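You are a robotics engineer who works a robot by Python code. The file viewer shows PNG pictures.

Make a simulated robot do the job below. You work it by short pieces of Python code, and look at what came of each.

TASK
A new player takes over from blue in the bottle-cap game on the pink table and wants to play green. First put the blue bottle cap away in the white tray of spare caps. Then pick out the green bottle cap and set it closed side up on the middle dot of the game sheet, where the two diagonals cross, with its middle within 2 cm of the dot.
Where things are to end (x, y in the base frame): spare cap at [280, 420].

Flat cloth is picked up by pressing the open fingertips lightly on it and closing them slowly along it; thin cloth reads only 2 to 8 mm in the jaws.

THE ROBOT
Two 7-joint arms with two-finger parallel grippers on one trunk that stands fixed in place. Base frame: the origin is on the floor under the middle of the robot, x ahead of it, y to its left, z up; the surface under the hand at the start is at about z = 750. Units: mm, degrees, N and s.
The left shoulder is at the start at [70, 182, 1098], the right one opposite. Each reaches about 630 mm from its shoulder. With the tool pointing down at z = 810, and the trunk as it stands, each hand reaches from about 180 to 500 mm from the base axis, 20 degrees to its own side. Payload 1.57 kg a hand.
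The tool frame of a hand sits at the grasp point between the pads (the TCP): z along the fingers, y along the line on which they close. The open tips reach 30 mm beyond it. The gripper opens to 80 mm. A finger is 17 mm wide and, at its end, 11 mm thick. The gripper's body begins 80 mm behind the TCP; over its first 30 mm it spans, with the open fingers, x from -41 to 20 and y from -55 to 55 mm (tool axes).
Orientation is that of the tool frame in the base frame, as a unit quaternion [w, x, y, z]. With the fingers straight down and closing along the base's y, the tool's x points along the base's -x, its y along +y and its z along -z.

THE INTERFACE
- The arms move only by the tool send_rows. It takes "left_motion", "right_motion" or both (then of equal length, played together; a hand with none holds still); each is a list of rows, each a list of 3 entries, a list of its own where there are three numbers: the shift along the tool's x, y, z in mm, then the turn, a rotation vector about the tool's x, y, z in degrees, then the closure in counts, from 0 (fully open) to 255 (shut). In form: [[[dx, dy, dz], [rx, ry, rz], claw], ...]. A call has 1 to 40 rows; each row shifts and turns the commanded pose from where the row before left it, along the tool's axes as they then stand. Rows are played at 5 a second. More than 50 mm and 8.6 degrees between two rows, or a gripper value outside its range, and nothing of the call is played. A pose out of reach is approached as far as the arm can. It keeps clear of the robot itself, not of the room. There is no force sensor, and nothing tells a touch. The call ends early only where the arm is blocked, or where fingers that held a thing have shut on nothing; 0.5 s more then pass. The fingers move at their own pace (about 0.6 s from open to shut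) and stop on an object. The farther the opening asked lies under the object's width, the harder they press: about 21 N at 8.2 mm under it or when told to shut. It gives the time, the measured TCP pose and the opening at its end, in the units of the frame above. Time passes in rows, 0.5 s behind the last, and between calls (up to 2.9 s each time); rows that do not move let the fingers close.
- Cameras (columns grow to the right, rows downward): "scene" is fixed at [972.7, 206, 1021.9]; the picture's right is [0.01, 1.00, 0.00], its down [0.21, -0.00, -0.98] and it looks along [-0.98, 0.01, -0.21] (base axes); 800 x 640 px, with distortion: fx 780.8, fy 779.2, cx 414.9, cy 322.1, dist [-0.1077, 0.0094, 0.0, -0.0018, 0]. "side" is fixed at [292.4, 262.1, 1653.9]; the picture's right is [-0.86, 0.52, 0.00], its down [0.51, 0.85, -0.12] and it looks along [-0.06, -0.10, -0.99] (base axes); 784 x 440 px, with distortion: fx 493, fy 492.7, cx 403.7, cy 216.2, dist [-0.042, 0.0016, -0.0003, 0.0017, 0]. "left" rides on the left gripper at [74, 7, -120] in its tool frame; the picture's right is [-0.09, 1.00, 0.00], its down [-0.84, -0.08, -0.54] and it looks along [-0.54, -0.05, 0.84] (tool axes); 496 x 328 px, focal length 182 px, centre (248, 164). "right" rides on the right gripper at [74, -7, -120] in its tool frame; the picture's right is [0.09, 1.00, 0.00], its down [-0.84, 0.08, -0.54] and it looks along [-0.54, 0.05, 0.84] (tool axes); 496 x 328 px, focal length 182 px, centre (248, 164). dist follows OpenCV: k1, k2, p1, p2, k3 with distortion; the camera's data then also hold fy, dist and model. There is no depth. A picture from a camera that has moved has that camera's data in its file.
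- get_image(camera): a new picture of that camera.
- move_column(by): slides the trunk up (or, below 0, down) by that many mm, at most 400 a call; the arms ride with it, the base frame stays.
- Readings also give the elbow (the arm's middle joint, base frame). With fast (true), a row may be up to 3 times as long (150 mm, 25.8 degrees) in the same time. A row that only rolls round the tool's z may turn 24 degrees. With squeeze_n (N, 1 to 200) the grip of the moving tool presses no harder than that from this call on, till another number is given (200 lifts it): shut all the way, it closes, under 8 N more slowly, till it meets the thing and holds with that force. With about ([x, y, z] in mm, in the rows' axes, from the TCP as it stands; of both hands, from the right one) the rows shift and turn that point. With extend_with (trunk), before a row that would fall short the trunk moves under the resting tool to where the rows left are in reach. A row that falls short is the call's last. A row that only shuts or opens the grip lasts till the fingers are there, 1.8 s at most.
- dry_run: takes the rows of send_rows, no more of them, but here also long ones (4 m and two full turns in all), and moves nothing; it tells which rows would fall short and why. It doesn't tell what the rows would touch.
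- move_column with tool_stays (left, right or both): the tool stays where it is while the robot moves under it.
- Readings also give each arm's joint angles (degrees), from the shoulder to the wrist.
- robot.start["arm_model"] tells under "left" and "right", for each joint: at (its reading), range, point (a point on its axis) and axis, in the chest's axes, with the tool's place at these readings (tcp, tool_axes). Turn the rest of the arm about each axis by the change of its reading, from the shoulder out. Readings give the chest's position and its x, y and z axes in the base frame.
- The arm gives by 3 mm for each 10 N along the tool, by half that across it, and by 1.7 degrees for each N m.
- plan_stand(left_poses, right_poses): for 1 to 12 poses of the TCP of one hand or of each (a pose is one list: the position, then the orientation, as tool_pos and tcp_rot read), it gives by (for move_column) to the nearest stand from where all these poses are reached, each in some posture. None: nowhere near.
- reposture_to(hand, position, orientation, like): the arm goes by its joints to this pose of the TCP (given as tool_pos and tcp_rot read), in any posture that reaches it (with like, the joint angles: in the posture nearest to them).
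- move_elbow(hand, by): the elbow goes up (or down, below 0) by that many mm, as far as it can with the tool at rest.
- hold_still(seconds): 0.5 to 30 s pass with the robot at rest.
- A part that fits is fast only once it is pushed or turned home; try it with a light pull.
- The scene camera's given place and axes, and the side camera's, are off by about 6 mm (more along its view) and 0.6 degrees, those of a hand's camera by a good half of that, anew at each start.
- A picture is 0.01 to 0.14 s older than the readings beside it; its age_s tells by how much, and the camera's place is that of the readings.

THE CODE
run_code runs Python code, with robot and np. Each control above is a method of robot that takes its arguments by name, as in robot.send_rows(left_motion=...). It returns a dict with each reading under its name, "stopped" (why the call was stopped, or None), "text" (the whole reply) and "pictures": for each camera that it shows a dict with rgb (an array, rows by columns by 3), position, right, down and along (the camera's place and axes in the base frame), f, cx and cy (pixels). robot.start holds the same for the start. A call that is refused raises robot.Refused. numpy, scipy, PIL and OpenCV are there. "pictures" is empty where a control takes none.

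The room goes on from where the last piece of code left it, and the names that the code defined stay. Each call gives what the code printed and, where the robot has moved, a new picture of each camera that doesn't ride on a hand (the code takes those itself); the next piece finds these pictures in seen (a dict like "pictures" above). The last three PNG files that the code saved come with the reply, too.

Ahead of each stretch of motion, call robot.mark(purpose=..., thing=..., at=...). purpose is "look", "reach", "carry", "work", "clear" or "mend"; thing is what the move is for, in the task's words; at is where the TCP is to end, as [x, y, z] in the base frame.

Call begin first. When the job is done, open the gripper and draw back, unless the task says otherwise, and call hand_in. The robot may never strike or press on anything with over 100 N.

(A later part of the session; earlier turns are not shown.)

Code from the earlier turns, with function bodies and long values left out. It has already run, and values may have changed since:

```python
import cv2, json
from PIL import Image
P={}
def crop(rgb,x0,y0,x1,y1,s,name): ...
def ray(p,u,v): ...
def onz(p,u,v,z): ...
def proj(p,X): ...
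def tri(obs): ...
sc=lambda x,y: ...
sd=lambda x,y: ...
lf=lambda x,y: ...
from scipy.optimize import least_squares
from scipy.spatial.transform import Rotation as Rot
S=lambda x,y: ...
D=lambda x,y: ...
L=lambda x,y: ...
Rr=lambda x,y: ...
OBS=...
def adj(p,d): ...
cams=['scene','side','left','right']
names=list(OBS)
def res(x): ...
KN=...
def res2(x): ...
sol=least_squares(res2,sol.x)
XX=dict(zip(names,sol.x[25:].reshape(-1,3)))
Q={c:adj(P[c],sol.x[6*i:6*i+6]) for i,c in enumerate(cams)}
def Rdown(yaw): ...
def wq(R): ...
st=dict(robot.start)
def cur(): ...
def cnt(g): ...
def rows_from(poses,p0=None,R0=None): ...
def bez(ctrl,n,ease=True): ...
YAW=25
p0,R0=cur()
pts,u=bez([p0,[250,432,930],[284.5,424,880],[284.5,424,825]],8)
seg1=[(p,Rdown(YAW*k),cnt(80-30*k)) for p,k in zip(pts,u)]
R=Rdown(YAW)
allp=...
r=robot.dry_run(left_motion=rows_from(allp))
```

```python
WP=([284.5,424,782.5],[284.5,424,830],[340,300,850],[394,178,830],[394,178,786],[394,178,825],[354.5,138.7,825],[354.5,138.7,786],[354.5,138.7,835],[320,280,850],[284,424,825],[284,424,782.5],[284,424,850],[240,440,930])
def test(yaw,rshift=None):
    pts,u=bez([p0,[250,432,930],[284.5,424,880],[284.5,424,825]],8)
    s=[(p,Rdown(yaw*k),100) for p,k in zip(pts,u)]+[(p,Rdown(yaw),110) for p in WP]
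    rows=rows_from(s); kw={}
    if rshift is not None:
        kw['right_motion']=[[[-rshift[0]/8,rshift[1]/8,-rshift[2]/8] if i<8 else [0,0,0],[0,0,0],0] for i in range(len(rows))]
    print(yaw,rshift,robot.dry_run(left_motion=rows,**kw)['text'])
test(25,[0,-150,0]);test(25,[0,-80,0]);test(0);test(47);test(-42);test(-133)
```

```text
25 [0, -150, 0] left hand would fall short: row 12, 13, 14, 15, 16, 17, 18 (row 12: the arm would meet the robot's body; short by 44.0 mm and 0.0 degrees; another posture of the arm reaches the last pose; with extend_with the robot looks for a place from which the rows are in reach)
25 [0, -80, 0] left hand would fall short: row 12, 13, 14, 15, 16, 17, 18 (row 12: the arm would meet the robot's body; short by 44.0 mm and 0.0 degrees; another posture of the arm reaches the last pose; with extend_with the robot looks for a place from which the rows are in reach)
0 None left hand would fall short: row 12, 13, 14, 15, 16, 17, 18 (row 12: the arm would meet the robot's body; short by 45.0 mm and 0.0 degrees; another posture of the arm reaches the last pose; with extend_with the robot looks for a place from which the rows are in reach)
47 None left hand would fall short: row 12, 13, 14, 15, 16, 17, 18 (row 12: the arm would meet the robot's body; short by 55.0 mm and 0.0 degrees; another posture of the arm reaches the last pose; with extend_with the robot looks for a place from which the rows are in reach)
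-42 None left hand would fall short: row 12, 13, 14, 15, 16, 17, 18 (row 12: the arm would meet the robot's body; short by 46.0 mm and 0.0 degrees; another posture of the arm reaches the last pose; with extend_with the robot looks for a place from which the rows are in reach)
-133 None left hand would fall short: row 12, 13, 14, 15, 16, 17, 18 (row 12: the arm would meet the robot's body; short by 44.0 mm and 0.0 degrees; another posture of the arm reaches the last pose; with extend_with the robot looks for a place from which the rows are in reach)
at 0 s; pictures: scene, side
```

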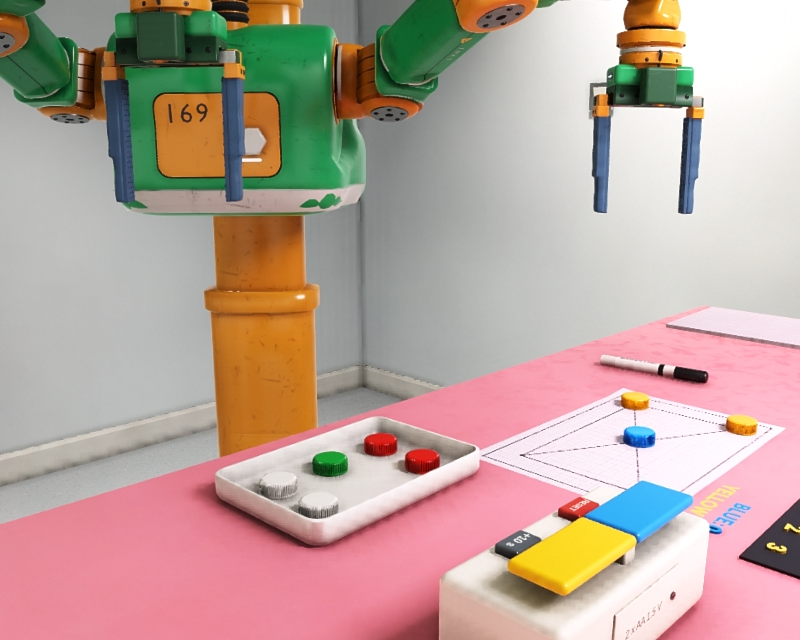

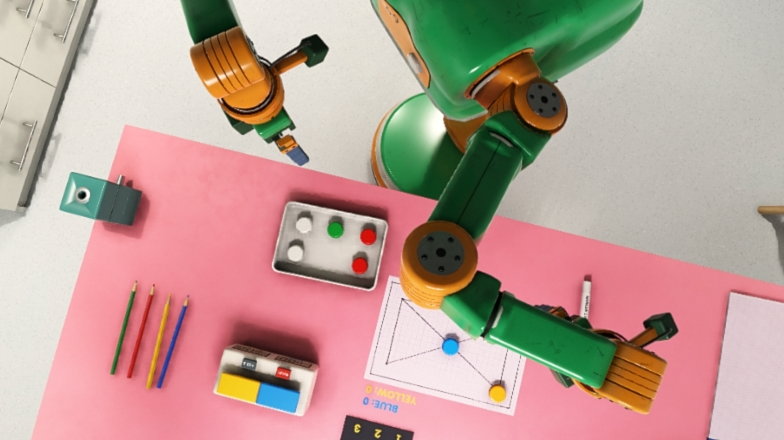

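```python
M=robot.start['arm_model']['left']; CP=np.array(robot.start['chest position']); CA=np.array(robot.start['chest axes'])
def fk(q,M=M):
    Rm=np.eye(3);t=np.zeros(3);pts=[]
    for i in range(7):
        a=np.array(M['axis'][i]);a=a/np.linalg.norm(a);p=np.array(M['point'][i])
        pts.append(Rm@p+t)
        Ri=Rot.from_rotvec(a*np.radians(q[i]-M['at'][i])).as_matrix()
        t=t+Rm@(p-Ri@p);Rm=Rm@Ri
    tcp=Rm@np.array(M['tcp'])+t; T=Rm@np.array(M['tool_axes']).T
    return CP+CA.T@tcp,Rot.from_matrix(CA.T@T),CP+np.array(pts)@CA
print(fk(M['at'])[0],fk(M['at'])[2].round(0))
lo,hi=np.array(M['range']).T
def ik(p,R,j3,q0):
    def f(q):
        a,b,_=fk(q); return np.r_[a-p,3*(R.inv()*b).as_rotvec(degrees=True),q[2]-j3]
    s=least_squares(f,q0); return s.x,s.cost
for p in ([284.5,424,860],[284.5,424,782],[394,178,830],[354.5,138.7,786]):
    print(p); q=np.array(M['at'])
    for j3 in range(100,-141,-20):
        q,c=ik(np.array(p),Rdown(25),j3,q); print('  ',q.round(0),round(c,2),fk(q)[2][3].round(0),'ok' if((q>lo)&(q<hi)).all() else 'LIM')
```

```text
[158.07296 450.658   990.18806] [[  70.  130. 1099.]
 [  70.  182. 1099.]
 [ 128.  204. 1119.]
 [ 255.  275. 1171.]
 [ 236.  339. 1186.]
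 [ 158.  450. 1200.]
 [ 158.  450. 1145.]]
[284.5, 424, 860]
   [ 93.   5. 100.  92.  88.  80. 108.] 0.0 [ 285.  224. 1105.] ok
   [ 72.   5.  80.  92. 108. 102. 111.] 0.0 [ 276.  224. 1036.] ok
   [ 51.  13.  60.  92. 135. 122. 124.] 0.0 [239. 250. 977.] LIM
   [ 30.  30.  40.  92. 181. 133. 157.] 0.0 [175. 303. 949.] LIM
   [  6.  60.  20.  92. 238. 114. 196.] 0.0 [ 101.  375. 1000.] LIM
   [ -7.  90.   0.  89. 270.  84. 204.] 10.09 [  92.  400. 1096.] LIM
   [  6.  97. -20.  92. 276.  75. 204.] 0.0 [  89.  400. 1118.] LIM
   [ 30.  93. -40.  92. 272.  80. 205.] 0.0 [  86.  401. 1105.] LIM
   [ 51.  92. -60.  92. 271.  81. 205.] 0.0 [  85.  401. 1101.] LIM
   [ 72.  92. -80.  92. 270.  82. 205.] 0.0 [  85.  401. 1098.] LIM
   [  93.   92. -100.   92.  270.   83.  205.] 0.0 [  85.  401. 1096.] LIM
   [ 114.   92. -120.   92.  269.   84.  205.] 0.0 [  84.  401. 1093.] LIM
   [ 135.   93. -140.   92.  268.   85.  205.] 0.0 [  84.  401. 1089.] LIM
[284.5, 424, 782]
   [ 73.   6. 100.  85. 107.  81. 112.] 0.0 [ 274.  225. 1031.] ok
   [ 54.   6.  80.  85. 127.  98. 121.] 0.0 [247. 225. 977.] ok
   [ 36.  12.  60.  85. 153. 112. 137.] 0.0 [202. 247. 936.] ok
   [ 19.  26.  40.  85. 187. 116. 162.] 0.0 [147. 291. 925.] LIM
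   [  4.  47.  20.  85. 224. 104. 187.] 0.0 [100. 348. 958.] LIM
   [ -4.  69.   0.  85. 249.  85. 200.] 0.0 [  87.  386. 1019.] LIM
   [  4.  80. -20.  85. 261.  73. 203.] 0.0 [  94.  395. 1054.] LIM
   [ 19.  84. -40.  85. 266.  68. 204.] 0.0 [  98.  397. 1068.] LIM
   [ 36.  85. -60.  85. 268.  66. 204.] 0.0 [ 101.  398. 1075.] LIM
   [ 54.  86. -80.  85. 270.  64. 204.] 0.0 [ 103.  398. 1079.] LIM
   [  73.   86. -100.   85.  271.   63.  204.] 0.0 [ 106.  398. 1084.] LIM
   [  91.   85. -120.   85.  273.   61.  204.] 0.0 [ 108.  398. 1088.] LIM
   [ 108.   84. -140.   85.  276.   59.  204.] 0.0 [ 112.  397. 1095.] LIM
[394, 178, 830]
   [ 86. -43. 100.  90.  93.  78. 158.] 0.0 [ 244.   49. 1084.] LIM
   [ 73. -43.  80.  90. 102.  88. 159.] 0.0 [ 238.   49. 1051.] LIM
   [ 60. -39.  60.  90. 113.  99. 163.] 0.0 [ 232.   58. 1018.] LIM
   [ 48. -32.  40.  90. 127. 110. 169.] 0.0 [226.  80. 983.] LIM
   [ 40. -18.  20.  90. 148. 121. 183.] 0.0 [221. 120. 952.] LIM
   [ 37.  -1.  -0.  90. 179. 127. 205.] 0.0 [219. 178. 938.] LIM
   [ 40.  17. -20.  90. 210. 122. 227.] 0.0 [222. 237. 951.] LIM
   [ 48.  30. -40.  90. 232. 111. 241.] 0.0 [228. 278. 981.] LIM
   [ 60.  38. -60.  90. 246.  99. 248.] 0.0 [ 235.  301. 1016.] LIM
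   [ 73.  42. -80.  90. 257.  88. 252.] 0.0 [ 241.  311. 1050.] LIM
   [  86.   42. -100.   90.  267.   78.  254.] 0.0 [ 247.  311. 1084.] LIM
   [ 100.   38. -120.   90.  278.   66.  253.] 0.0 [ 253.  301. 1118.] LIM
   [ 111.   30. -140.   90.  293.   53.  249.] 0.0 [ 259.  278. 1153.] LIM
[354.5, 138.7, 786]
   [ 78. -55. 100. 100. 101.  71. 158.] 0.0 [ 209.   15. 1064.] LIM
   [ 63. -55.  80. 100. 107.  80. 160.] 0.0 [ 199.   15. 1037.] LIM
   [ 48. -52.  60. 100. 115.  89. 164.] 0.0 [ 189.   22. 1008.] LIM
   [ 35. -45.  40. 100. 124. 100. 170.] 0.0 [180.  38. 974.] LIM
   [ 26. -32.  20. 100. 140. 112. 181.] 0.0 [172.  74. 937.] LIM
   [ 22. -12.   0.  99. 167. 121. 203.] 0.0 [171. 136. 909.] LIM
   [ 26.   9. -20.  99. 199. 120. 230.] 0.0 [183. 209. 913.] LIM
   [ 35.  25. -40.  99. 223. 110. 248.] 0.0 [202. 261. 943.] LIM
   [ 48.  34. -60.  99. 237.  98. 259.] 0.0 [220. 290. 980.] LIM
   [ 63.  39. -80.  99. 248.  86. 265.] 0.0 [ 235.  301. 1018.] LIM
   [  78.   39. -100.   99.  257.   74.  268.] 0.0 [ 249.  301. 1055.] LIM
   [  92.   34. -120.   99.  267.   61.  270.] 0.0 [ 261.  290. 1094.] LIM
   [ 105.   25. -140.   99.  280.   46.  269.] 0.0 [ 271.  261. 1134.] LIM
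at 0 s; pictures: none, as the robot has not moved
```

```python
q0=np.array(M['at']); out=[]
for yaw in (25,47,-155,-133):
  for flip in (0,1):
    for j3 in (-10,-30,-60,-90,-120):
        g=np.array([51,92,j3,92,-89,81,-155.]) if not flip else np.array([51,92,j3,92,91,-81,25.])
        g[0]=-j3-9
        if yaw<0: g[6]+=180 if g[6]<0 else -180
        q,c=ik(np.array([284.5,424,870]),Rdown(yaw),j3,g)
        q=(q+180)%360-180
        T=[fk(q0+(q-q0)*t) for t in np.linspace(0,1,31)]
        pp=np.array([t[0] for t in T]); tilt=max(np.degrees(np.arccos(-t[1].as_matrix()[2,2])) for t in T)
        d=pp[-1]-pp[0];d/=np.linalg.norm(d);dev=np.linalg.norm(np.cross(pp-pp[0],d),axis=1).max()
        print(yaw,flip,q.round(0),round(c,1),'ok' if((q>lo)&(q<hi)).all() else 'LIM','len %.0f dev %.0f zmin %.0f tilt %.0f'%(np.linalg.norm(np.diff(pp,axis=0),axis=1).sum(),dev,pp[:,2].min(),tilt))
```

```text
25 0 [  -5.  100.  -11.   91.  -79.   75. -156.] 4.5 ok len 1244 dev 363 zmin 870 tilt 106
25 0 [  21.   95.  -30.   92.  -86.   80. -155.] 0.0 ok len 1247 dev 375 zmin 870 tilt 98
25 0 [  54.   93.  -60.   92.  -89.   84. -155.] 0.0 ok len 1279 dev 397 zmin 870 tilt 88
25 0 [  85.   92.  -90.   92.  -90.   85. -155.] 0.0 ok len 1311 dev 414 zmin 870 tilt 78
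25 0 [ 116.   92. -120.   92.  -91.   86. -155.] 0.0 ok len 1336 dev 423 zmin 870 tilt 69
25 1 [ -5. 100. -11.  91. 101. -75.  24.] 4.7 ok len 1577 dev 440 zmin 870 tilt 167
25 1 [ 20.  95. -30.  92.  94. -80.  25.] 0.0 ok len 1634 dev 464 zmin 870 tilt 172
25 1 [ 54.  93. -60.  92.  91. -84.  25.] 0.0 ok len 1734 dev 502 zmin 870 tilt 174
25 1 [ 85.  92. -90.  92.  90. -85.  25.] 0.0 ok len 1827 dev 533 zmin 870 tilt 168
25 1 [ 116.   93. -120.   92.   89.  -86.   25.] 0.0 ok len 1908 dev 553 zmin 870 tilt 160
47 0 [  -5.  100.  -11.   91.  -79.   75. -135.] 4.5 ok len 1244 dev 363 zmin 870 tilt 106
47 0 [  21.   95.  -30.   92.  -86.   80. -133.] 0.0 ok len 1247 dev 375 zmin 870 tilt 98
47 0 [  54.   93.  -60.   92.  -89.   84. -133.] 0.0 ok len 1279 dev 397 zmin 870 tilt 88
47 0 [  85.   92.  -90.   92.  -90.   85. -133.] 0.0 ok len 1311 dev 414 zmin 870 tilt 78
47 0 [ 116.   92. -120.   92.  -91.   86. -133.] 0.0 ok len 1336 dev 423 zmin 870 tilt 69
47 1 [ -5. 100. -11.  91. 101. -75.  46.] 4.7 ok len 1577 dev 440 zmin 870 tilt 167
47 1 [ 20.  95. -30.  92.  94. -80.  47.] 0.0 ok len 1633 dev 464 zmin 870 tilt 172
47 1 [ 54.  93. -60.  92.  91. -84.  47.] 0.0 ok len 1734 dev 502 zmin 870 tilt 174
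47 1 [ 85.  92. -90.  92.  90. -85.  47.] 0.0 ok len 1827 dev 533 zmin 870 tilt 168
47 1 [ 116.   93. -120.   92.   89.  -86.   47.] 0.0 ok len 1908 dev 553 zmin 870 tilt 160
-155 0 [ -5. 100. -11.  91. -79.  75.  23.] 4.7 ok len 1245 dev 363 zmin 870 tilt 106
-155 0 [ 20.  95. -30.  92. -86.  80.  25.] 0.0 ok len 1247 dev 375 zmin 870 tilt 98
-155 0 [ 54.  93. -60.  92. -89.  84.  25.] 0.0 ok len 1279 dev 397 zmin 870 tilt 88
-155 0 [ 85.  92. -90.  92. -90.  85.  25.] 0.0 ok len 1311 dev 414 zmin 870 tilt 78
-155 0 [ 116.   93. -120.   92.  -91.   86.   25.] 0.0 ok len 1336 dev 423 zmin 870 tilt 69
-155 1 [  -5.  100.  -11.   91.  101.  -75. -157.] 4.9 ok len 1577 dev 440 zmin 870 tilt 167
-155 1 [  20.   95.  -30.   92.   94.  -80. -155.] 0.0 ok len 1633 dev 464 zmin 870 tilt 172
-155 1 [  54.   93.  -60.   92.   91.  -84. -155.] 0.0 ok len 1734 dev 502 zmin 870 tilt 174
-155 1 [  85.   92.  -90.   92.   90.  -85. -155.] 0.0 ok len 1827 dev 533 zmin 870 tilt 168
-155 1 [ 116.   93. -120.   92.   89.  -86. -155.] 0.0 ok len 1908 dev 553 zmin 870 tilt 160
-133 0 [ -5. 100. -11.  91. -79.  75.  45.] 4.8 ok len 1245 dev 363 zmin 870 tilt 106
-133 0 [ 20.  95. -30.  92. -86.  80.  47.] 0.0 ok len 1247 dev 375 zmin 870 tilt 98
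-133 0 [ 54.  93. -60.  92. -89.  84.  47.] 0.0 ok len 1279 dev 397 zmin 870 tilt 88
code9:12: RuntimeWarning: invalid value encountered in arccos
  pp=np.array([t[0] for t in T]); tilt=max(np.degrees(np.arccos(-t[1].as_matrix()[2,2])) for t in T)
-133 0 [ 85.  92. -90.  92. -90.  85.  47.] 0.0 ok len 1311 dev 414 zmin 870 tilt 78
-133 0 [ 116.   93. -120.   92.  -91.   86.   47.] 0.0 ok len 1336 dev 423 zmin 870 tilt 69
-133 1 [  -5.  100.  -11.   91.  101.  -75. -134.] 4.9 ok len 1577 dev 440 zmin 870 tilt 167
-133 1 [  20.   95.  -30.   92.   94.  -80. -133.] 0.0 ok len 1633 dev 464 zmin 870 tilt 172
-133 1 [  54.   93.  -60.   92.   91.  -84. -133.] 0.0 ok len 1734 dev 502 zmin 870 tilt 174
-133 1 [  85.   92.  -90.   92.   90.  -85. -133.] 0.0 ok len 1827 dev 533 zmin 870 tilt 168
-133 1 [ 116.   93. -120.   92.   89.  -86. -133.] 0.0 ok len 1908 dev 553 zmin 870 tilt 160
at 0 s; pictures: none, as the robot has not moved
```

```python
def Rl(yaw,lean): return Rdown(yaw)*Rot.from_euler('y',lean,degrees=True)
def best(p,R,h):
    q=np.array([70,-30,80,90,100,85,20.]);b=(-99,None)
    for j3 in range(120,-31,-10):
        q,c=ik(np.array(p)-[0,0,h],R,j3,q)
        m=min((q-lo).min(),(hi-q).min())
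        if c<.5 and m>b[0]: b=(round(m,1),q.round(0))
    return b
for h in (0,60,100,140):
    for lean in (-20,-10,0,10,20):
        if h>0 and lean: continue
        print(h,lean,[best(p,Rl(-120,lean),h) for p in ([354.5,138.7,786],[354.5,138.7,830],[394,178,786])])
```

```text
0 -20 [(np.float64(-5.5), array([ 40., -25.,  40.,  84., 147., 120.,  30.])), (np.float64(-8.8), array([ 51., -32.,  50.,  90., 130., 123.,  21.])), (np.float64(5.6), array([ 87., -17., 120.,  62.,  83.,  81.,  15.]))]
0 -10 [(np.float64(-5.8), array([ 33., -29.,  30.,  93., 145., 117.,  33.])), (np.float64(-10.0), array([ 39., -31.,  30.,  98., 138., 125.,  29.])), (np.float64(2.8), array([ 46., -20.,  40.,  76., 144., 111.,  31.]))]
0 0 [(np.float64(-2.5), array([ 23., -23.,  10., 100., 152., 117.,  46.])), (np.float64(-11.0), array([ 32., -34.,  20., 104., 134., 120.,  32.])), (np.float64(2.6), array([ 35., -17.,  20.,  85., 153., 112.,  41.]))]
0 10 [(np.float64(0.3), array([ 17., -23.,  -0., 103., 146., 113.,  50.])), (np.float64(-7.2), array([ 23., -25.,  -0., 108., 141., 122.,  45.])), (np.float64(5.1), array([ 28., -18.,  10.,  91., 149., 109.,  46.]))]
0 20 [(np.float64(1.7), array([ 12., -21., -10., 104., 140., 109.,  57.])), (np.float64(-2.4), array([ 17., -24., -10., 109., 135., 117.,  50.])), (np.float64(5.8), array([ 22., -17.,   0.,  95., 145., 105.,  52.]))]
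60 0 [(np.float64(3.8), array([ 18., -19.,  10.,  89., 158., 104.,  51.])), (np.float64(1.1), array([ 21., -22.,  10.,  97., 154., 114.,  47.])), (np.float64(6.3), array([ 30., -14.,  20.,  74., 158.,  99.,  45.]))]
100 0 [(np.float64(2.7), array([ 17., -17.,  10.,  79., 161.,  94.,  54.])), (np.float64(3.6), array([ 18., -19.,  10.,  90., 158., 105.,  50.])), (np.float64(6.3), array([ 32., -17.,  30.,  63., 151.,  86.,  43.]))]
140 0 [(np.float64(3.5), array([ 20., -19.,  20.,  66., 155.,  80.,  51.])), (np.float64(3.0), array([ 17., -17.,  10.,  80., 161.,  95.,  53.])), (np.float64(10.6), array([ 34., -12.,  30.,  45., 153.,  74.,  48.]))]
at 0 s; pictures: none, as the robot has not moved
```

```python
WP=([284.5,424,782.5],[284.5,424,820],[340,300,835],[394,178,820],[394,178,786],[394,178,815],[354.5,138.7,815],[354.5,138.7,786],[354.5,138.7,820],[320,280,835],[284,424,820],[284,424,782.5],[284,424,850],[240,440,900])
def test(yaw,lean):
    pts,u=bez([p0,[250,432,930],[284.5,424,880],[284.5,424,825]],8)
    s=[(p,Rl(yaw*k,lean*k),100) for p,k in zip(pts,u)]+[(p,Rl(yaw,lean),110) for p in WP]
    print(yaw,lean,Rl(yaw,lean).apply([0,0,-1]).round(2),robot.dry_run(left_motion=rows_from(s))['text'])
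for yaw in (35,50,65):
    for lean in (20,25,30,35): test(yaw,lean)
test(-120,-25);test(-120,-30)
```

```text
35 20 [0.28 0.2  0.94] left hand would fall short: row 12, 13, 14, 15, 16, 17 (row 12: joint 7 at its end (1 is at the shoulder); short by 26.0 mm and 0.0 degrees; another posture of the arm reaches the last pose; with extend_with the robot looks for a place from which the rows are in reach)
35 25 [0.35 0.24 0.91] left hand would fall short: row 9, 12, 13, 14, 15, 16, 17, 20 (row 9: the arm is stretched; short by 11.0 mm and 0.0 degrees; another posture of the arm reaches the last pose; with extend_with the robot looks for a place from which the rows are in reach)
35 30 [0.41 0.29 0.87] left hand would fall short: row 8, 9, 10, 12, 13, 14, 15, 16, 17, 19, 20, 21 (row 8: the arm is stretched; short by 14.0 mm and 3.0 degrees; another posture of the arm reaches the last pose; with extend_with the robot looks for a place from which the rows are in reach)
35 35 [0.47 0.33 0.82] left hand would fall short: row 7, 8, 9, 10, 11, 12, 13, 14, 15, 16, 17, 19, 20, 21, 22 (row 7: the arm is stretched; short by 17.0 mm and 4.0 degrees; another posture of the arm reaches the last pose; with extend_with the robot looks for a place from which the rows are in reach)
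50 20 [0.22 0.26 0.94] left hand would fall short: row 12, 13, 14, 15, 16, 17, 18 (row 12: joint 7 at its end (1 is at the shoulder); short by 70.0 mm and 0.0 degrees; another posture of the arm reaches the last pose; with extend_with the robot looks for a place from which the rows are in reach)
50 25 [0.27 0.32 0.91] left hand would fall short: row 9, 12, 13, 14, 15, 16, 17, 18, 20 (row 9: joint 7 at its end (1 is at the shoulder); short by 15.0 mm and 0.0 degrees; another posture of the arm reaches the last pose; with extend_with the robot looks for a place from which the rows are in reach)
50 30 [0.32 0.38 0.87] left hand would fall short: row 8, 9, 10, 12, 13, 14, 15, 16, 17, 18, 19, 20, 21 (row 8: joint 7 at its end (1 is at the shoulder); short by 16.0 mm and 4.0 degrees; another posture of the arm reaches the last pose; with extend_with the robot looks for a place from which the rows are in reach)
50 35 [0.37 0.44 0.82] left hand would fall short: row 7, 8, 9, 10, 11, 12, 13, 14, 15, 16, 17, 18, 19, 20, 21, 22 (row 7: the arm is stretched; short by 22.0 mm and 6.0 degrees; no clear posture reaches the last pose from here; it does with the tool turned by [14.0, 0.0, -6.0] degrees about the base axes; with extend_with the robot looks for a place from which the rows are in reach)
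65 20 [0.14 0.31 0.94] left hand would fall short: row 12, 13, 14, 15, 16, 17, 18 (row 12: joint 7 at its end (1 is at the shoulder); short by 127.0 mm and 0.0 degrees; another posture of the arm reaches the last pose; with extend_with the robot looks for a place from which the rows are in reach)
65 25 [0.18 0.38 0.91] left hand would fall short: row 9, 11, 12, 13, 14, 15, 16, 17, 18, 19, 20, 21 (row 9: joint 7 at its end (1 is at the shoulder); short by 37.0 mm and 1.0 degrees; another posture of the arm reaches the last pose; with extend_with the robot looks for a place from which the rows are in reach)
65 30 [0.21 0.45 0.87] left hand would fall short: row 7, 8, 9, 10, 11, 12, 13, 14, 15, 16, 17, 18, 19, 20, 21 (row 7: joint 7 at its end (1 is at the shoulder); short by 6.0 mm and 2.0 degrees; another posture of the arm reaches the last pose; with extend_with the robot looks for a place from which the rows are in reach)
65 35 [0.24 0.52 0.82] left hand would fall short: row 7, 8, 9, 10, 11, 12, 13, 14, 15, 16, 17, 18, 19, 20, 21, 22 (row 7: joint 7 at its end (1 is at the shoulder); short by 22.0 mm and 8.0 degrees; no clear posture reaches the last pose from here; it does with the tool turned by [14.0, -6.0, 0.0] degrees about the base axes; with extend_with the robot looks for a place from which the rows are in reach)
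-120 -25 [0.21 0.37 0.91] left hand would fall short: row 9, 20 (row 9: the arm is stretched; short by 12.0 mm and 0.0 degrees; another posture of the arm reaches the last pose; with extend_with the robot looks for a place from which the rows are in reach)
-120 -30 [0.25 0.43 0.87] left hand would fall short: row 8, 9, 10, 19, 20, 21 (row 8: the arm is stretched; short by 13.0 mm and 7.0 degrees; another posture of the arm reaches the last pose; with extend_with the robot looks for a place from which the rows are in reach)
at 0 s; pictures: scene, side
```

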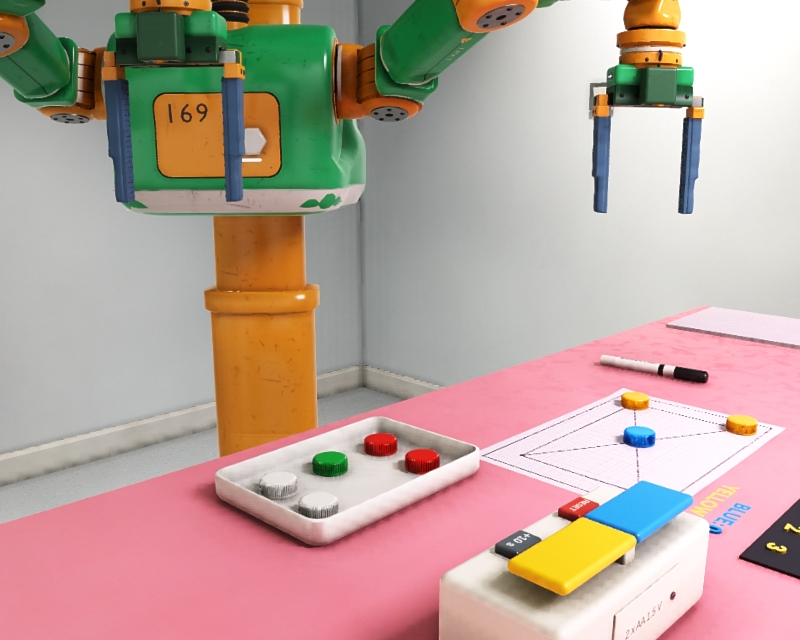

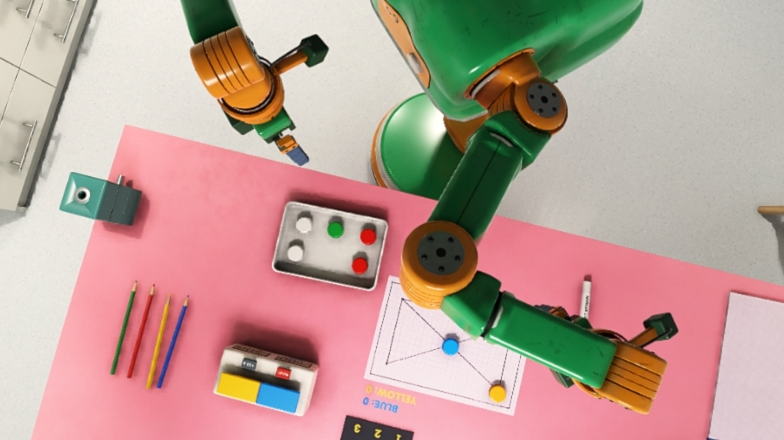

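```python
T=lambda *o: tri([(Q[c],u,v) for c,u,v in o])
print('rocker',T(S(1328,333),D(160,850)),T(S(1479,380),D(138,932)),'body',T(S(1205,348),D(222,775)),T(S(1525,452),D(165,943)))
print('foot',onz(Q['side'],*D(234,740)[1:],751),onz(Q['right'],*Rr(1088,528)[1:],751),onz(Q['left'],*L(660,668)[1:],751))
def test(ys,yt,lean):
    pts,u=bez([p0,[250,432,930],[284.5,424,880],[284.5,424,825]],8)
    s=[(p,Rl(ys*k,lean*k),100) for p,k in zip(pts,u)]
    for p in WP:
        y=ys if p[1]>400 else yt if p[1]<200 else (ys+yt)/2
        R=Rl(y,lean); tip=np.array(p)-[0,0,28]
        s.append((tip+R.apply([0,0,-30]),R,110))
    print(ys,yt,lean,robot.dry_run(left_motion=rows_from(s))['text'][:170])
for yt in (-110,-120,-130):
    for lean in (-12,-16,-20,-24): test(-60,yt,lean)
```

```text
rocker (array([537.2, 348.8, 824.8]), [0.7, 0.7]) (array([561.5, 372.3, 825.2]), [0.6, 0.6]) body (array([503.9, 334.9, 806.5]), [1.8, 1.8]) (array([559.6, 384.1, 808.3]), [0.6, 0.6])
foot [505.86105815 330.88295897 751.        ] [507.5018609  330.47648612 751.        ] [512.83017801 332.0010694  751.        ]
-60 -110 -12 left hand would fall short: row 15, 16, 17 (row 15: joint 2, 3 at its end (1 is at the shoulder); short by 26.0 mm and 0.0 degrees; another posture of the arm reaches the
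-60 -110 -16 left hand would fall short: row 15, 17 (row 15: joint 2, 3 at its end (1 is at the shoulder); short by 9.0 mm and 0.0 degrees; another posture of the arm reaches the last
-60 -110 -20 every row is in reach
-60 -110 -24 every row is in reach
-60 -120 -12 left hand would fall short: row 15, 16, 17 (row 15: joint 2, 3 at its end (1 is at the shoulder); short by 25.0 mm and 0.0 degrees; another posture of the arm reaches the
-60 -120 -16 left hand would fall short: row 15, 17 (row 15: joint 2, 3 at its end (1 is at the shoulder); short by 6.0 mm and 0.0 degrees; another posture of the arm reaches the last
-60 -120 -20 every row is in reach
-60 -120 -24 every row is in reach
-60 -130 -12 left hand would fall short: row 15, 16, 17, 18 (row 15: joint 2, 3 at its end (1 is at the shoulder); short by 21.0 mm and 0.0 degrees; another posture of the arm reaches
-60 -130 -16 left hand would fall short: row 15, 17 (row 15: joint 2, 3 at its end (1 is at the shoulder); short by 4.0 mm and 0.0 degrees; another posture of the arm reaches the last
-60 -130 -20 every row is in reach
-60 -130 -24 every row is in reach
at 0 s; pictures: scene, side
```

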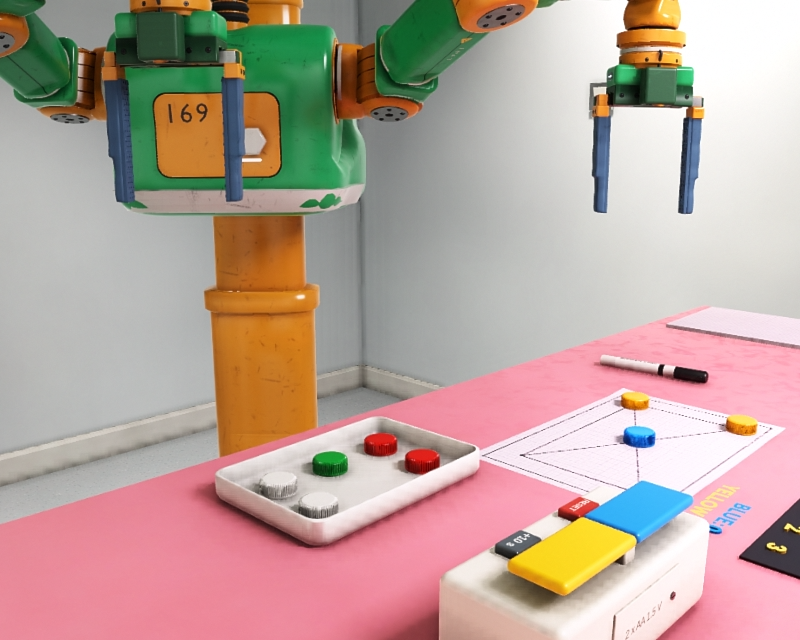

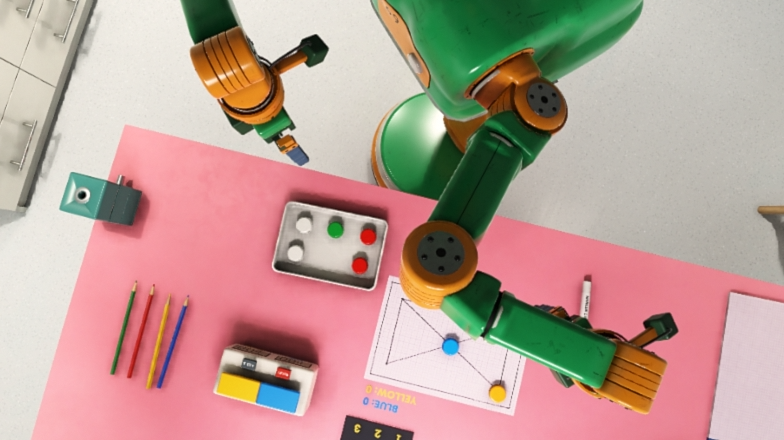

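```python
LEAN=-21; YS=-60; YT=-122; ZT=750.6
def pose(xy,z,yaw):
    # xy: cap's axis; z: height of the middle of the finger ends
    R=Rl(yaw,LEAN); s=R.apply([0,0,-1]); s[2]=0; s/=np.linalg.norm(s)
    return np.array([xy[0],xy[1],z])-2*s+R.apply([0,0,-30]),R
def go(poses,**kw):
    global st
    rows=rows_from(poses)
    r=robot.send_rows(left_motion=rows,**kw); st=r
    print(r['text']); p,R=cur()
    print('err',(p-poses[-1][0]).round(1),(R*poses[-1][1].inv()).as_rotvec(degrees=True).round(1))
    return r
def overlay(cam,circles,name,s=3,box=None,d=None):
    p=robot.get_image(camera=cam)['pictures'][cam]
    q=adj(p,sol.x[6*cams.index(cam):][:6]) if cam in('scene','side') else p
    im=cv2.resize(p['rgb'],None,fx=s,fy=s,interpolation=cv2.INTER_CUBIC)
    for c,rad in circles:
        for a in np.linspace(0,2*np.pi,24,endpoint=False):
            uv=(proj(q,np.array(c)+rad*np.array([np.cos(a),np.sin(a),0]))+.5)*s
            cv2.circle(im,(int(uv[0]),int(uv[1])),1,(255,0,255),-1)
    if box: im=im[box[1]*s:box[3]*s,box[0]*s:box[2]*s]
    Image.fromarray(im).save(name); return q
BLUE=np.array([284.5,424.2])
pe,Re=pose(BLUE,790,YS); p0,R0=cur()
pts,u=bez([p0,[235,445,935],pe+[-5,8,50],pe],11)
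seg=[(p,Rl(YS*k,LEAN*k),cnt(80-30*k)) for p,k in zip(pts,u)]
robot.mark(purpose='reach',thing='blue bottle cap',at=[float(v) for v in pose(BLUE,ZT+4.8,YS)[0]])
go(seg)
H1=overlay('left',[([*BLUE,762],15)],'a.png')
overlay('scene',[([*BLUE,762],15),([*BLUE,ZT],15)],'b.png',6,(560,340,730,470));
```

```text
t: 3.2
left_tool_pos: [280.1, 429.2, 818.0]
left_tcp_rot: [0.16, 0.492, 0.851, -0.089]
left_finger_gap: 50.4
left_joint angles: [91.5, 28.9, 114.3, 74.2, 88.5, 86.3, 17.2]
left_elbow: [250.6, 304.2, 1092.3]
right_tool_pos: [328.6, 16.0, 1011.0]
right_tcp_rot: [-0.001, 0.0, 1.0, -0.001]
right_finger_gap: 79.9
right_joint angles: [101.5, 2.5, -71.5, 82.5, -80.5, 110.0, -96.5]
right_elbow: [281.4, -168.8, 1148.7]
left joints allow a turn about the tool's z of: [190.0, -150.0]
trunk travel left (down, up): [-736.0, 204.0]
chest position: [2.7, 2.1, 1099.0]
chest axes: [[1.0, 0.0, -0.0026], [0.0, 1.0, -0.0021], [0.0026, 0.0021, 1.0]]
err [-0.  -2.6 -0. ] [ 0.1 -0.3 -0. ]
at 3 s; pictures: scene, side, a.png, b.png
```

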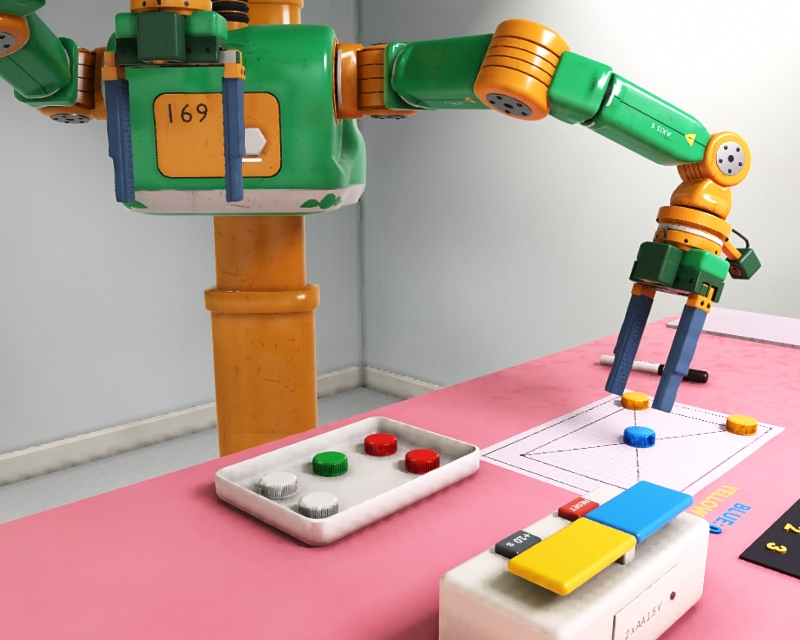

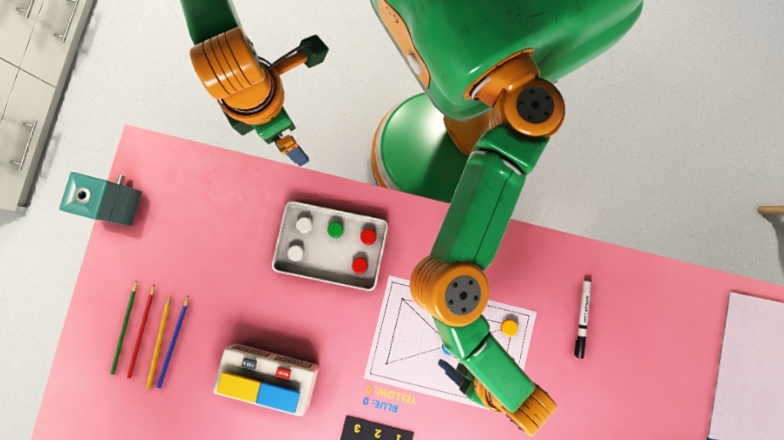

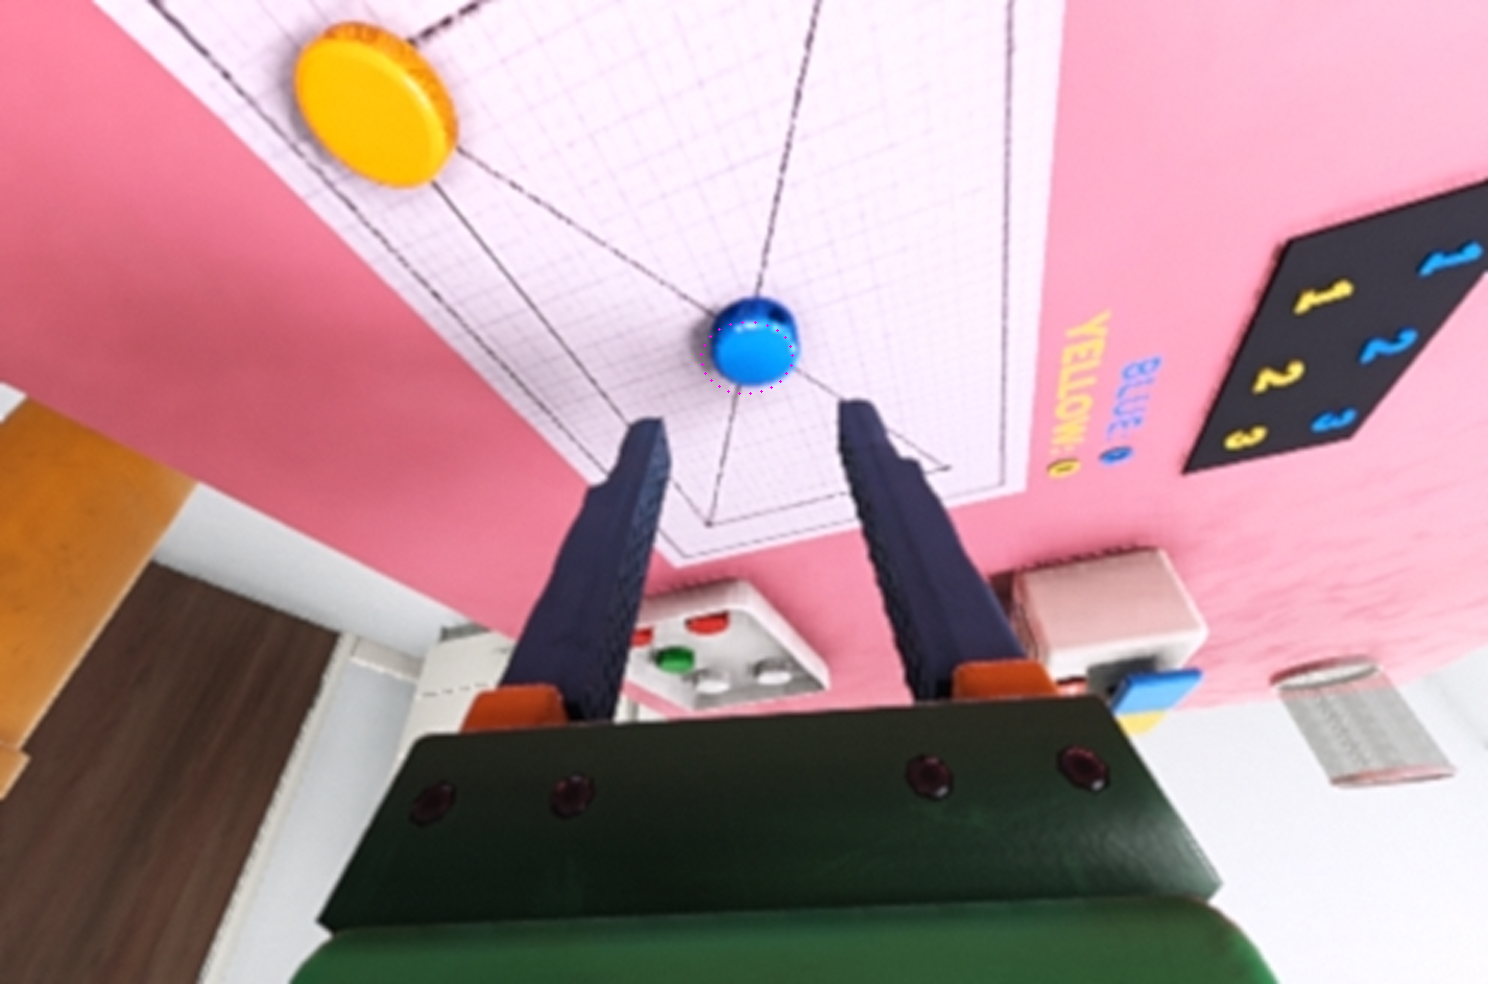

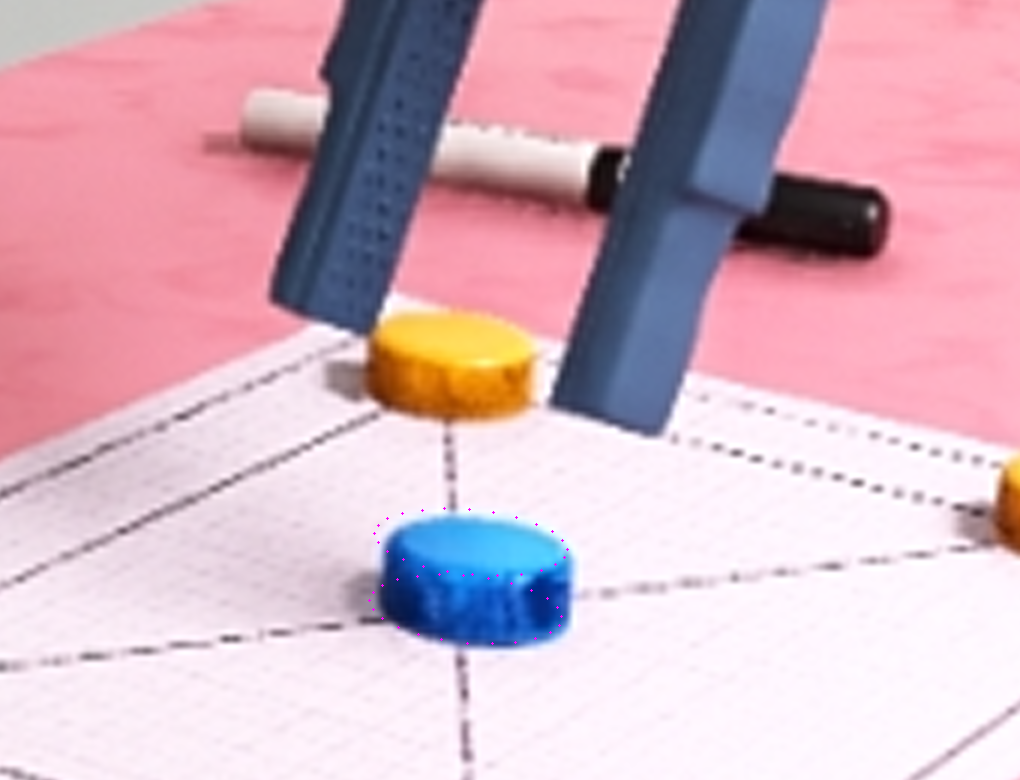

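```python
p,R=cur()
for sy in(-1,1):
    for sx in(-1,1):
        X=p+R.apply([sx*8.5,sy*25.2,30])
        print(sy,sx,X.round(1),((proj(Q['scene'],X)+.5-[560,340])*6).round(0),((proj(H1,X)+.5)*3).round(0))
h=lambda x,y:(H1,x/3-.5,y/3-.5)
print('blue',onz(*h(753,354),761))
for n,uv in(('p_dotA',(709,523)),('p_dotB',(948,467)),('p_c3',(1025,491)),('p_c4',(676,567))):
    print(n,onz(*h(*uv),ZT).round(1),XX[n].round(1),tri([h(*uv)]+[(Q[c],u,v) for c,u,v in OBS[n] if c!='scene']))
a,b,c,d=[onz(*h(*uv),ZT)[:2] for uv in((818,2),(709,523),(459,151),(948,467))]
t=np.linalg.solve(np.c_[b-a,c-d],c-a); print('dot',a+t[0]*(b-a))
```

```text
-1 -1 [267.8 400.5 792.9] [310. 325.] [671. 462.]
-1 1 [259.9 414.2 786.8] [379. 345.] [662. 413.]
1 -1 [311.4 425.7 793.2] [545. 411.] [831. 450.]
1 1 [303.5 439.4 787.1] [614. 431.] [830. 399.]
blue [285.62199171 426.51035472 761.        ]
p_dotA [316.1 312.1 750.6] [315.8 309.  750.6] (array([316.2, 309.5, 749.2]), [0.8, 1.0, 0.2])
p_dotB [399.7 395.7 750.6] [400.4 392.6 750.6] (array([401. , 393.3, 749.2]), [1.1, 0.8, 0.9, 0.3])
p_c3 [448.5 395.6 750.6] [447.1 393.7 750.6] (array([447.4, 394.3, 751. ]), [1.8, 1.6, 0.9, 1.5])
p_c4 [315.7 262.  750.6] [314.5 259.9 750.6] (array([315. , 260.4, 750.2]), [1.1, 1.5, 0.4])
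dot [285.07075583 424.61235881]
at 3 s; pictures: none, as the robot has not moved
```

```python
BLUE=np.array([285.5,425.5])
pe,Re=pose(BLUE,ZT+4.6,YS); p0,R0=cur()
pts,u=bez([p0,pe],4)
seg=[(p,Re,cnt(50-4*k)) for p,k in zip(pts,u)]+[(pe,Re,255)]
go(seg,squeeze_n=12)
overlay('left',[],'a.png')
overlay('scene',[],'b.png',8,(580,370,710,470));
```

```text
t: 6.0
left_tool_pos: [278.6, 433.5, 784.3]
left_tcp_rot: [0.158, 0.491, 0.852, -0.094]
left_finger_gap: 29.3
left_joint angles: [84.1, 32.5, 120.3, 65.5, 90.7, 83.1, 20.1]
left_elbow: [239.6, 316.9, 1068.5]
right_tool_pos: [328.5, 15.8, 1011.0]
right_tcp_rot: [-0.001, 0.0, 1.0, -0.001]
right_finger_gap: 79.9
right_joint angles: [101.4, 2.5, -71.5, 82.4, -80.5, 110.0, -96.6]
right_elbow: [281.4, -168.8, 1148.7]
left joints allow a turn about the tool's z of: [190.0, -150.0]
trunk travel left (down, up): [-736.0, 204.0]
chest position: [2.6, 1.7, 1099.0]
chest axes: [[1.0, 0.0, -0.0024], [0.0, 1.0, -0.0017], [0.0024, 0.0017, 1.0]]
err [-2.5  0.4  1.1] [-0.3  0.2  0. ]
at 6 s; pictures: scene, side, a.png, b.png
```

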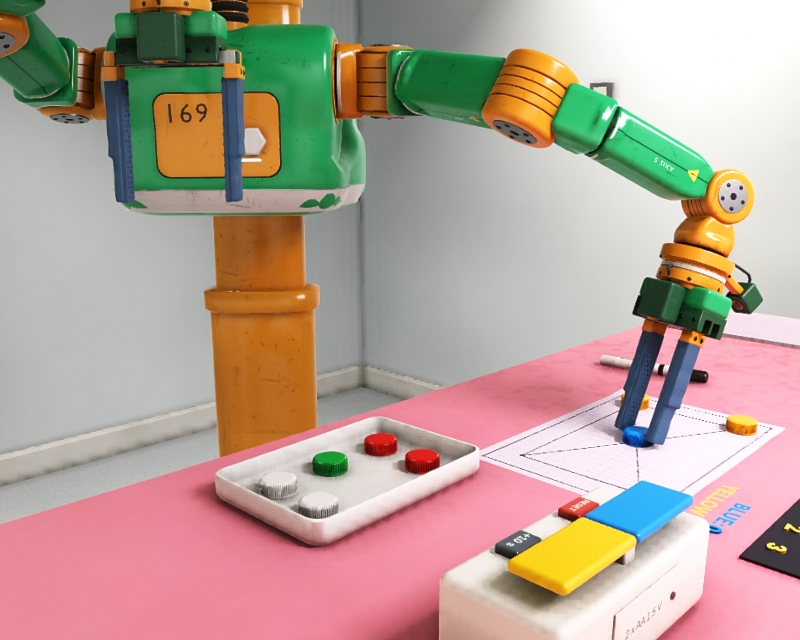

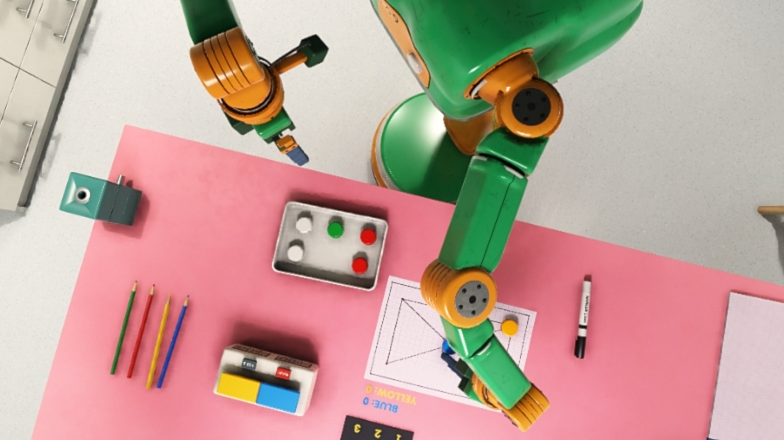

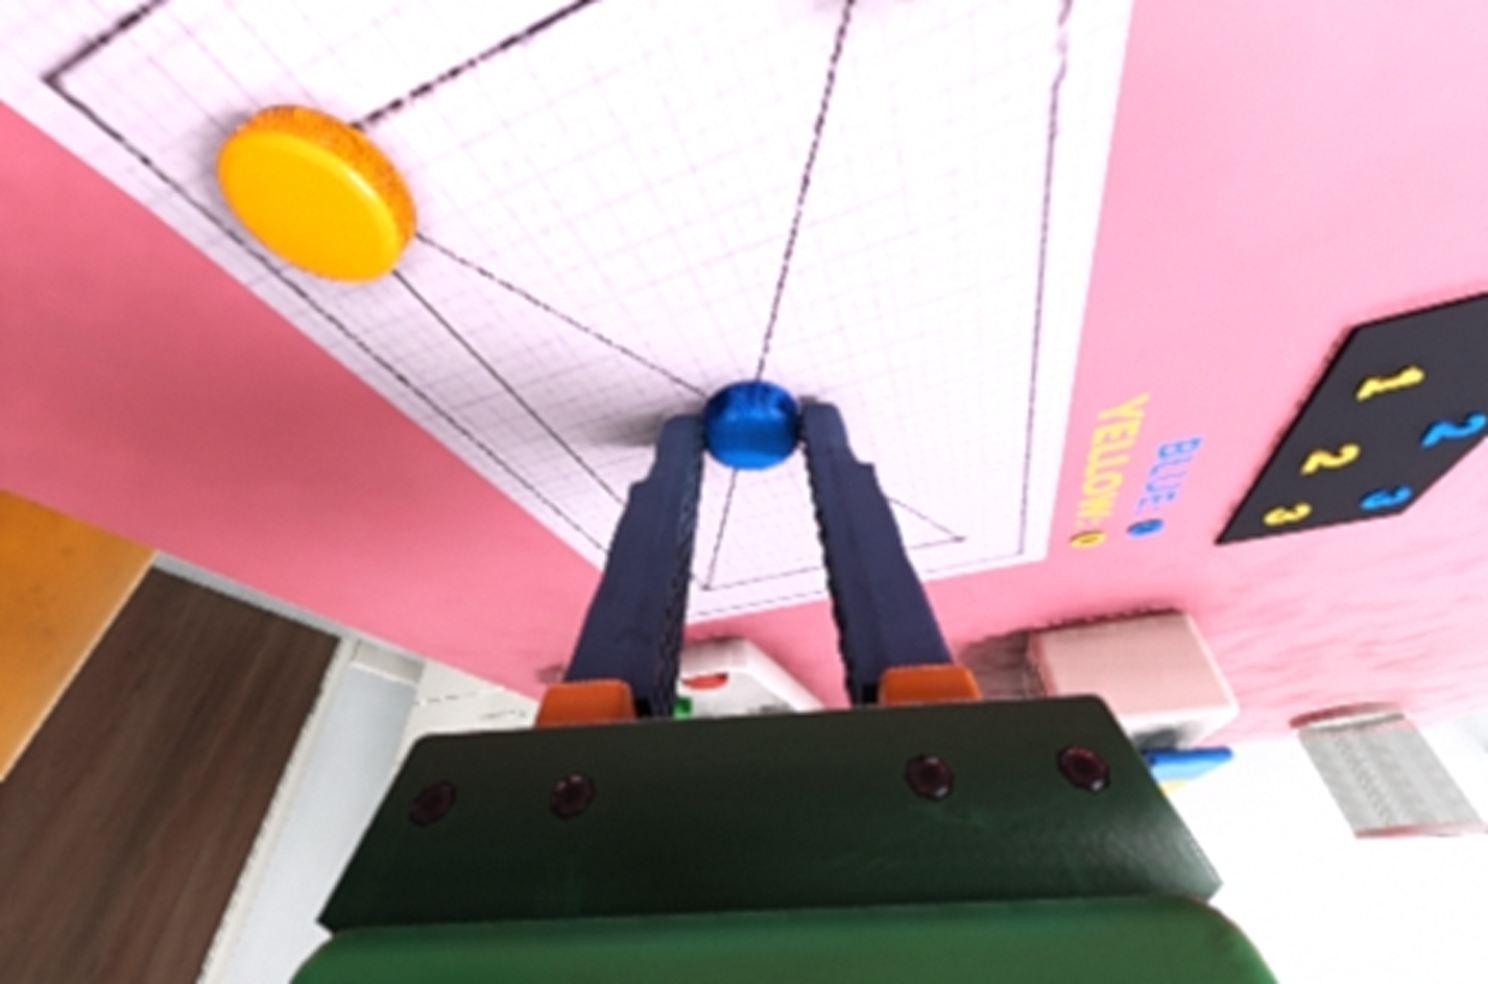

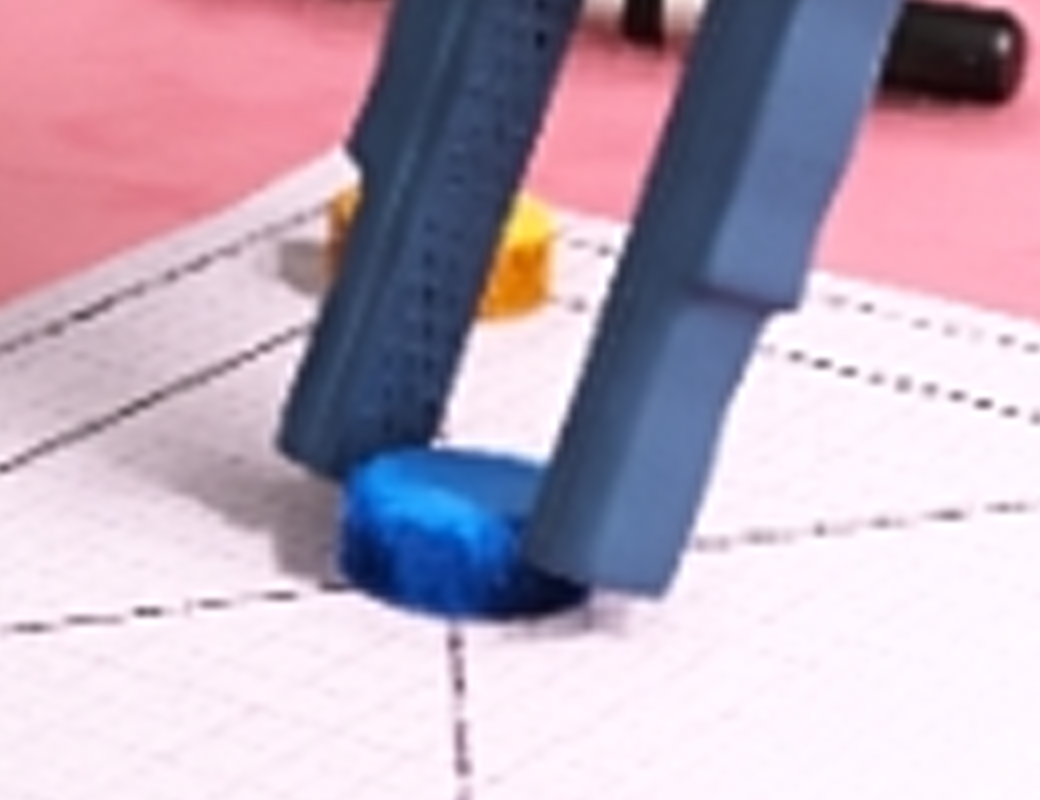

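```python
def tip_now():
    p,R=cur(); s=R.apply([0,0,-1]); s[2]=0; s/=np.linalg.norm(s)
    return p+R.apply([0,0,30])+2*s
def arc(ctrl,n,y0,y1,c0,c1=None):
    pts,u=bez(ctrl,n); c1=c0 if c1 is None else c1
    return [(*pose(p[:2],p[2],y0+(y1-y0)*k),round(c0+(c1-c0)*k)) for p,k in zip(pts,u)],pts
t0=tip_now(); GZ=t0[2]-ZT; print('tip',t0,GZ)
SLOT=np.array([394.4,177.8])
seg,pts=arc([t0,t0+[0,0,75],[325,335,830],[*SLOT,835],[*SLOT,785]],13,YS,YT,255)
print(pts.round(0))
d=robot.dry_run(left_motion=rows_from(seg))['text']; print(d)
if 'every row' in d:
    robot.mark(purpose='carry',thing='blue bottle cap to the white tray',at=[float(v) for v in pose(SLOT,754+GZ,YT)[0]])
    go(seg)
    C=[(XX[n],15) for n in('green','red1','red2','white1','white2')]
    H2=overlay('left',C+[([*SLOT,754],15)],'a.png')
    overlay('scene',[([*XX[n][:2],753.6],15) for n in('green','red1','red2','white1','white2')]+[([*SLOT,753.6],15)],'b.png',5,(205,380,495,555));
```

```text
tip [282.92492669 425.79167448 756.32640927] 5.726409268723955
[[283. 425. 767.]
 [286. 419. 784.]
 [293. 405. 801.]
 [303. 382. 812.]
 [315. 355. 820.]
 [328. 326. 823.]
 [342. 295. 825.]
 [355. 266. 824.]
 [368. 238. 820.]
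 [379. 213. 815.]
 [388. 193. 807.]
 [393. 181. 795.]
 [394. 178. 785.]]
every row is in reach
t: 9.5
left_tool_pos: [400.4, 186.4, 811.6]
left_tcp_rot: [0.086, 0.86, 0.477, -0.158]
left_finger_gap: 29.2
left_joint angles: [89.9, -16.2, 118.1, 61.6, 81.2, 85.5, 14.4]
left_elbow: [283.7, 140.4, 1085.1]
right_tool_pos: [328.6, 15.7, 1011.0]
right_tcp_rot: [-0.001, 0.0, 1.0, -0.001]
right_finger_gap: 79.9
right_joint angles: [101.5, 2.3, -71.5, 82.4, -80.5, 110.0, -96.3]
right_elbow: [280.7, -169.8, 1147.9]
left joints allow a turn about the tool's z of: [190.0, -150.0]
trunk travel left (down, up): [-736.0, 204.0]
chest position: [3.9, 0.8, 1099.1]
chest axes: [[1.0, 0.0, -0.0033], [0.0, 1.0, -0.0008], [0.0033, 0.0008, 1.0]]
err [ 1.4  1.2 -1.4] [ 0.3 -0.   0. ]
at 10 s; pictures: scene, side, a.png, b.png
```

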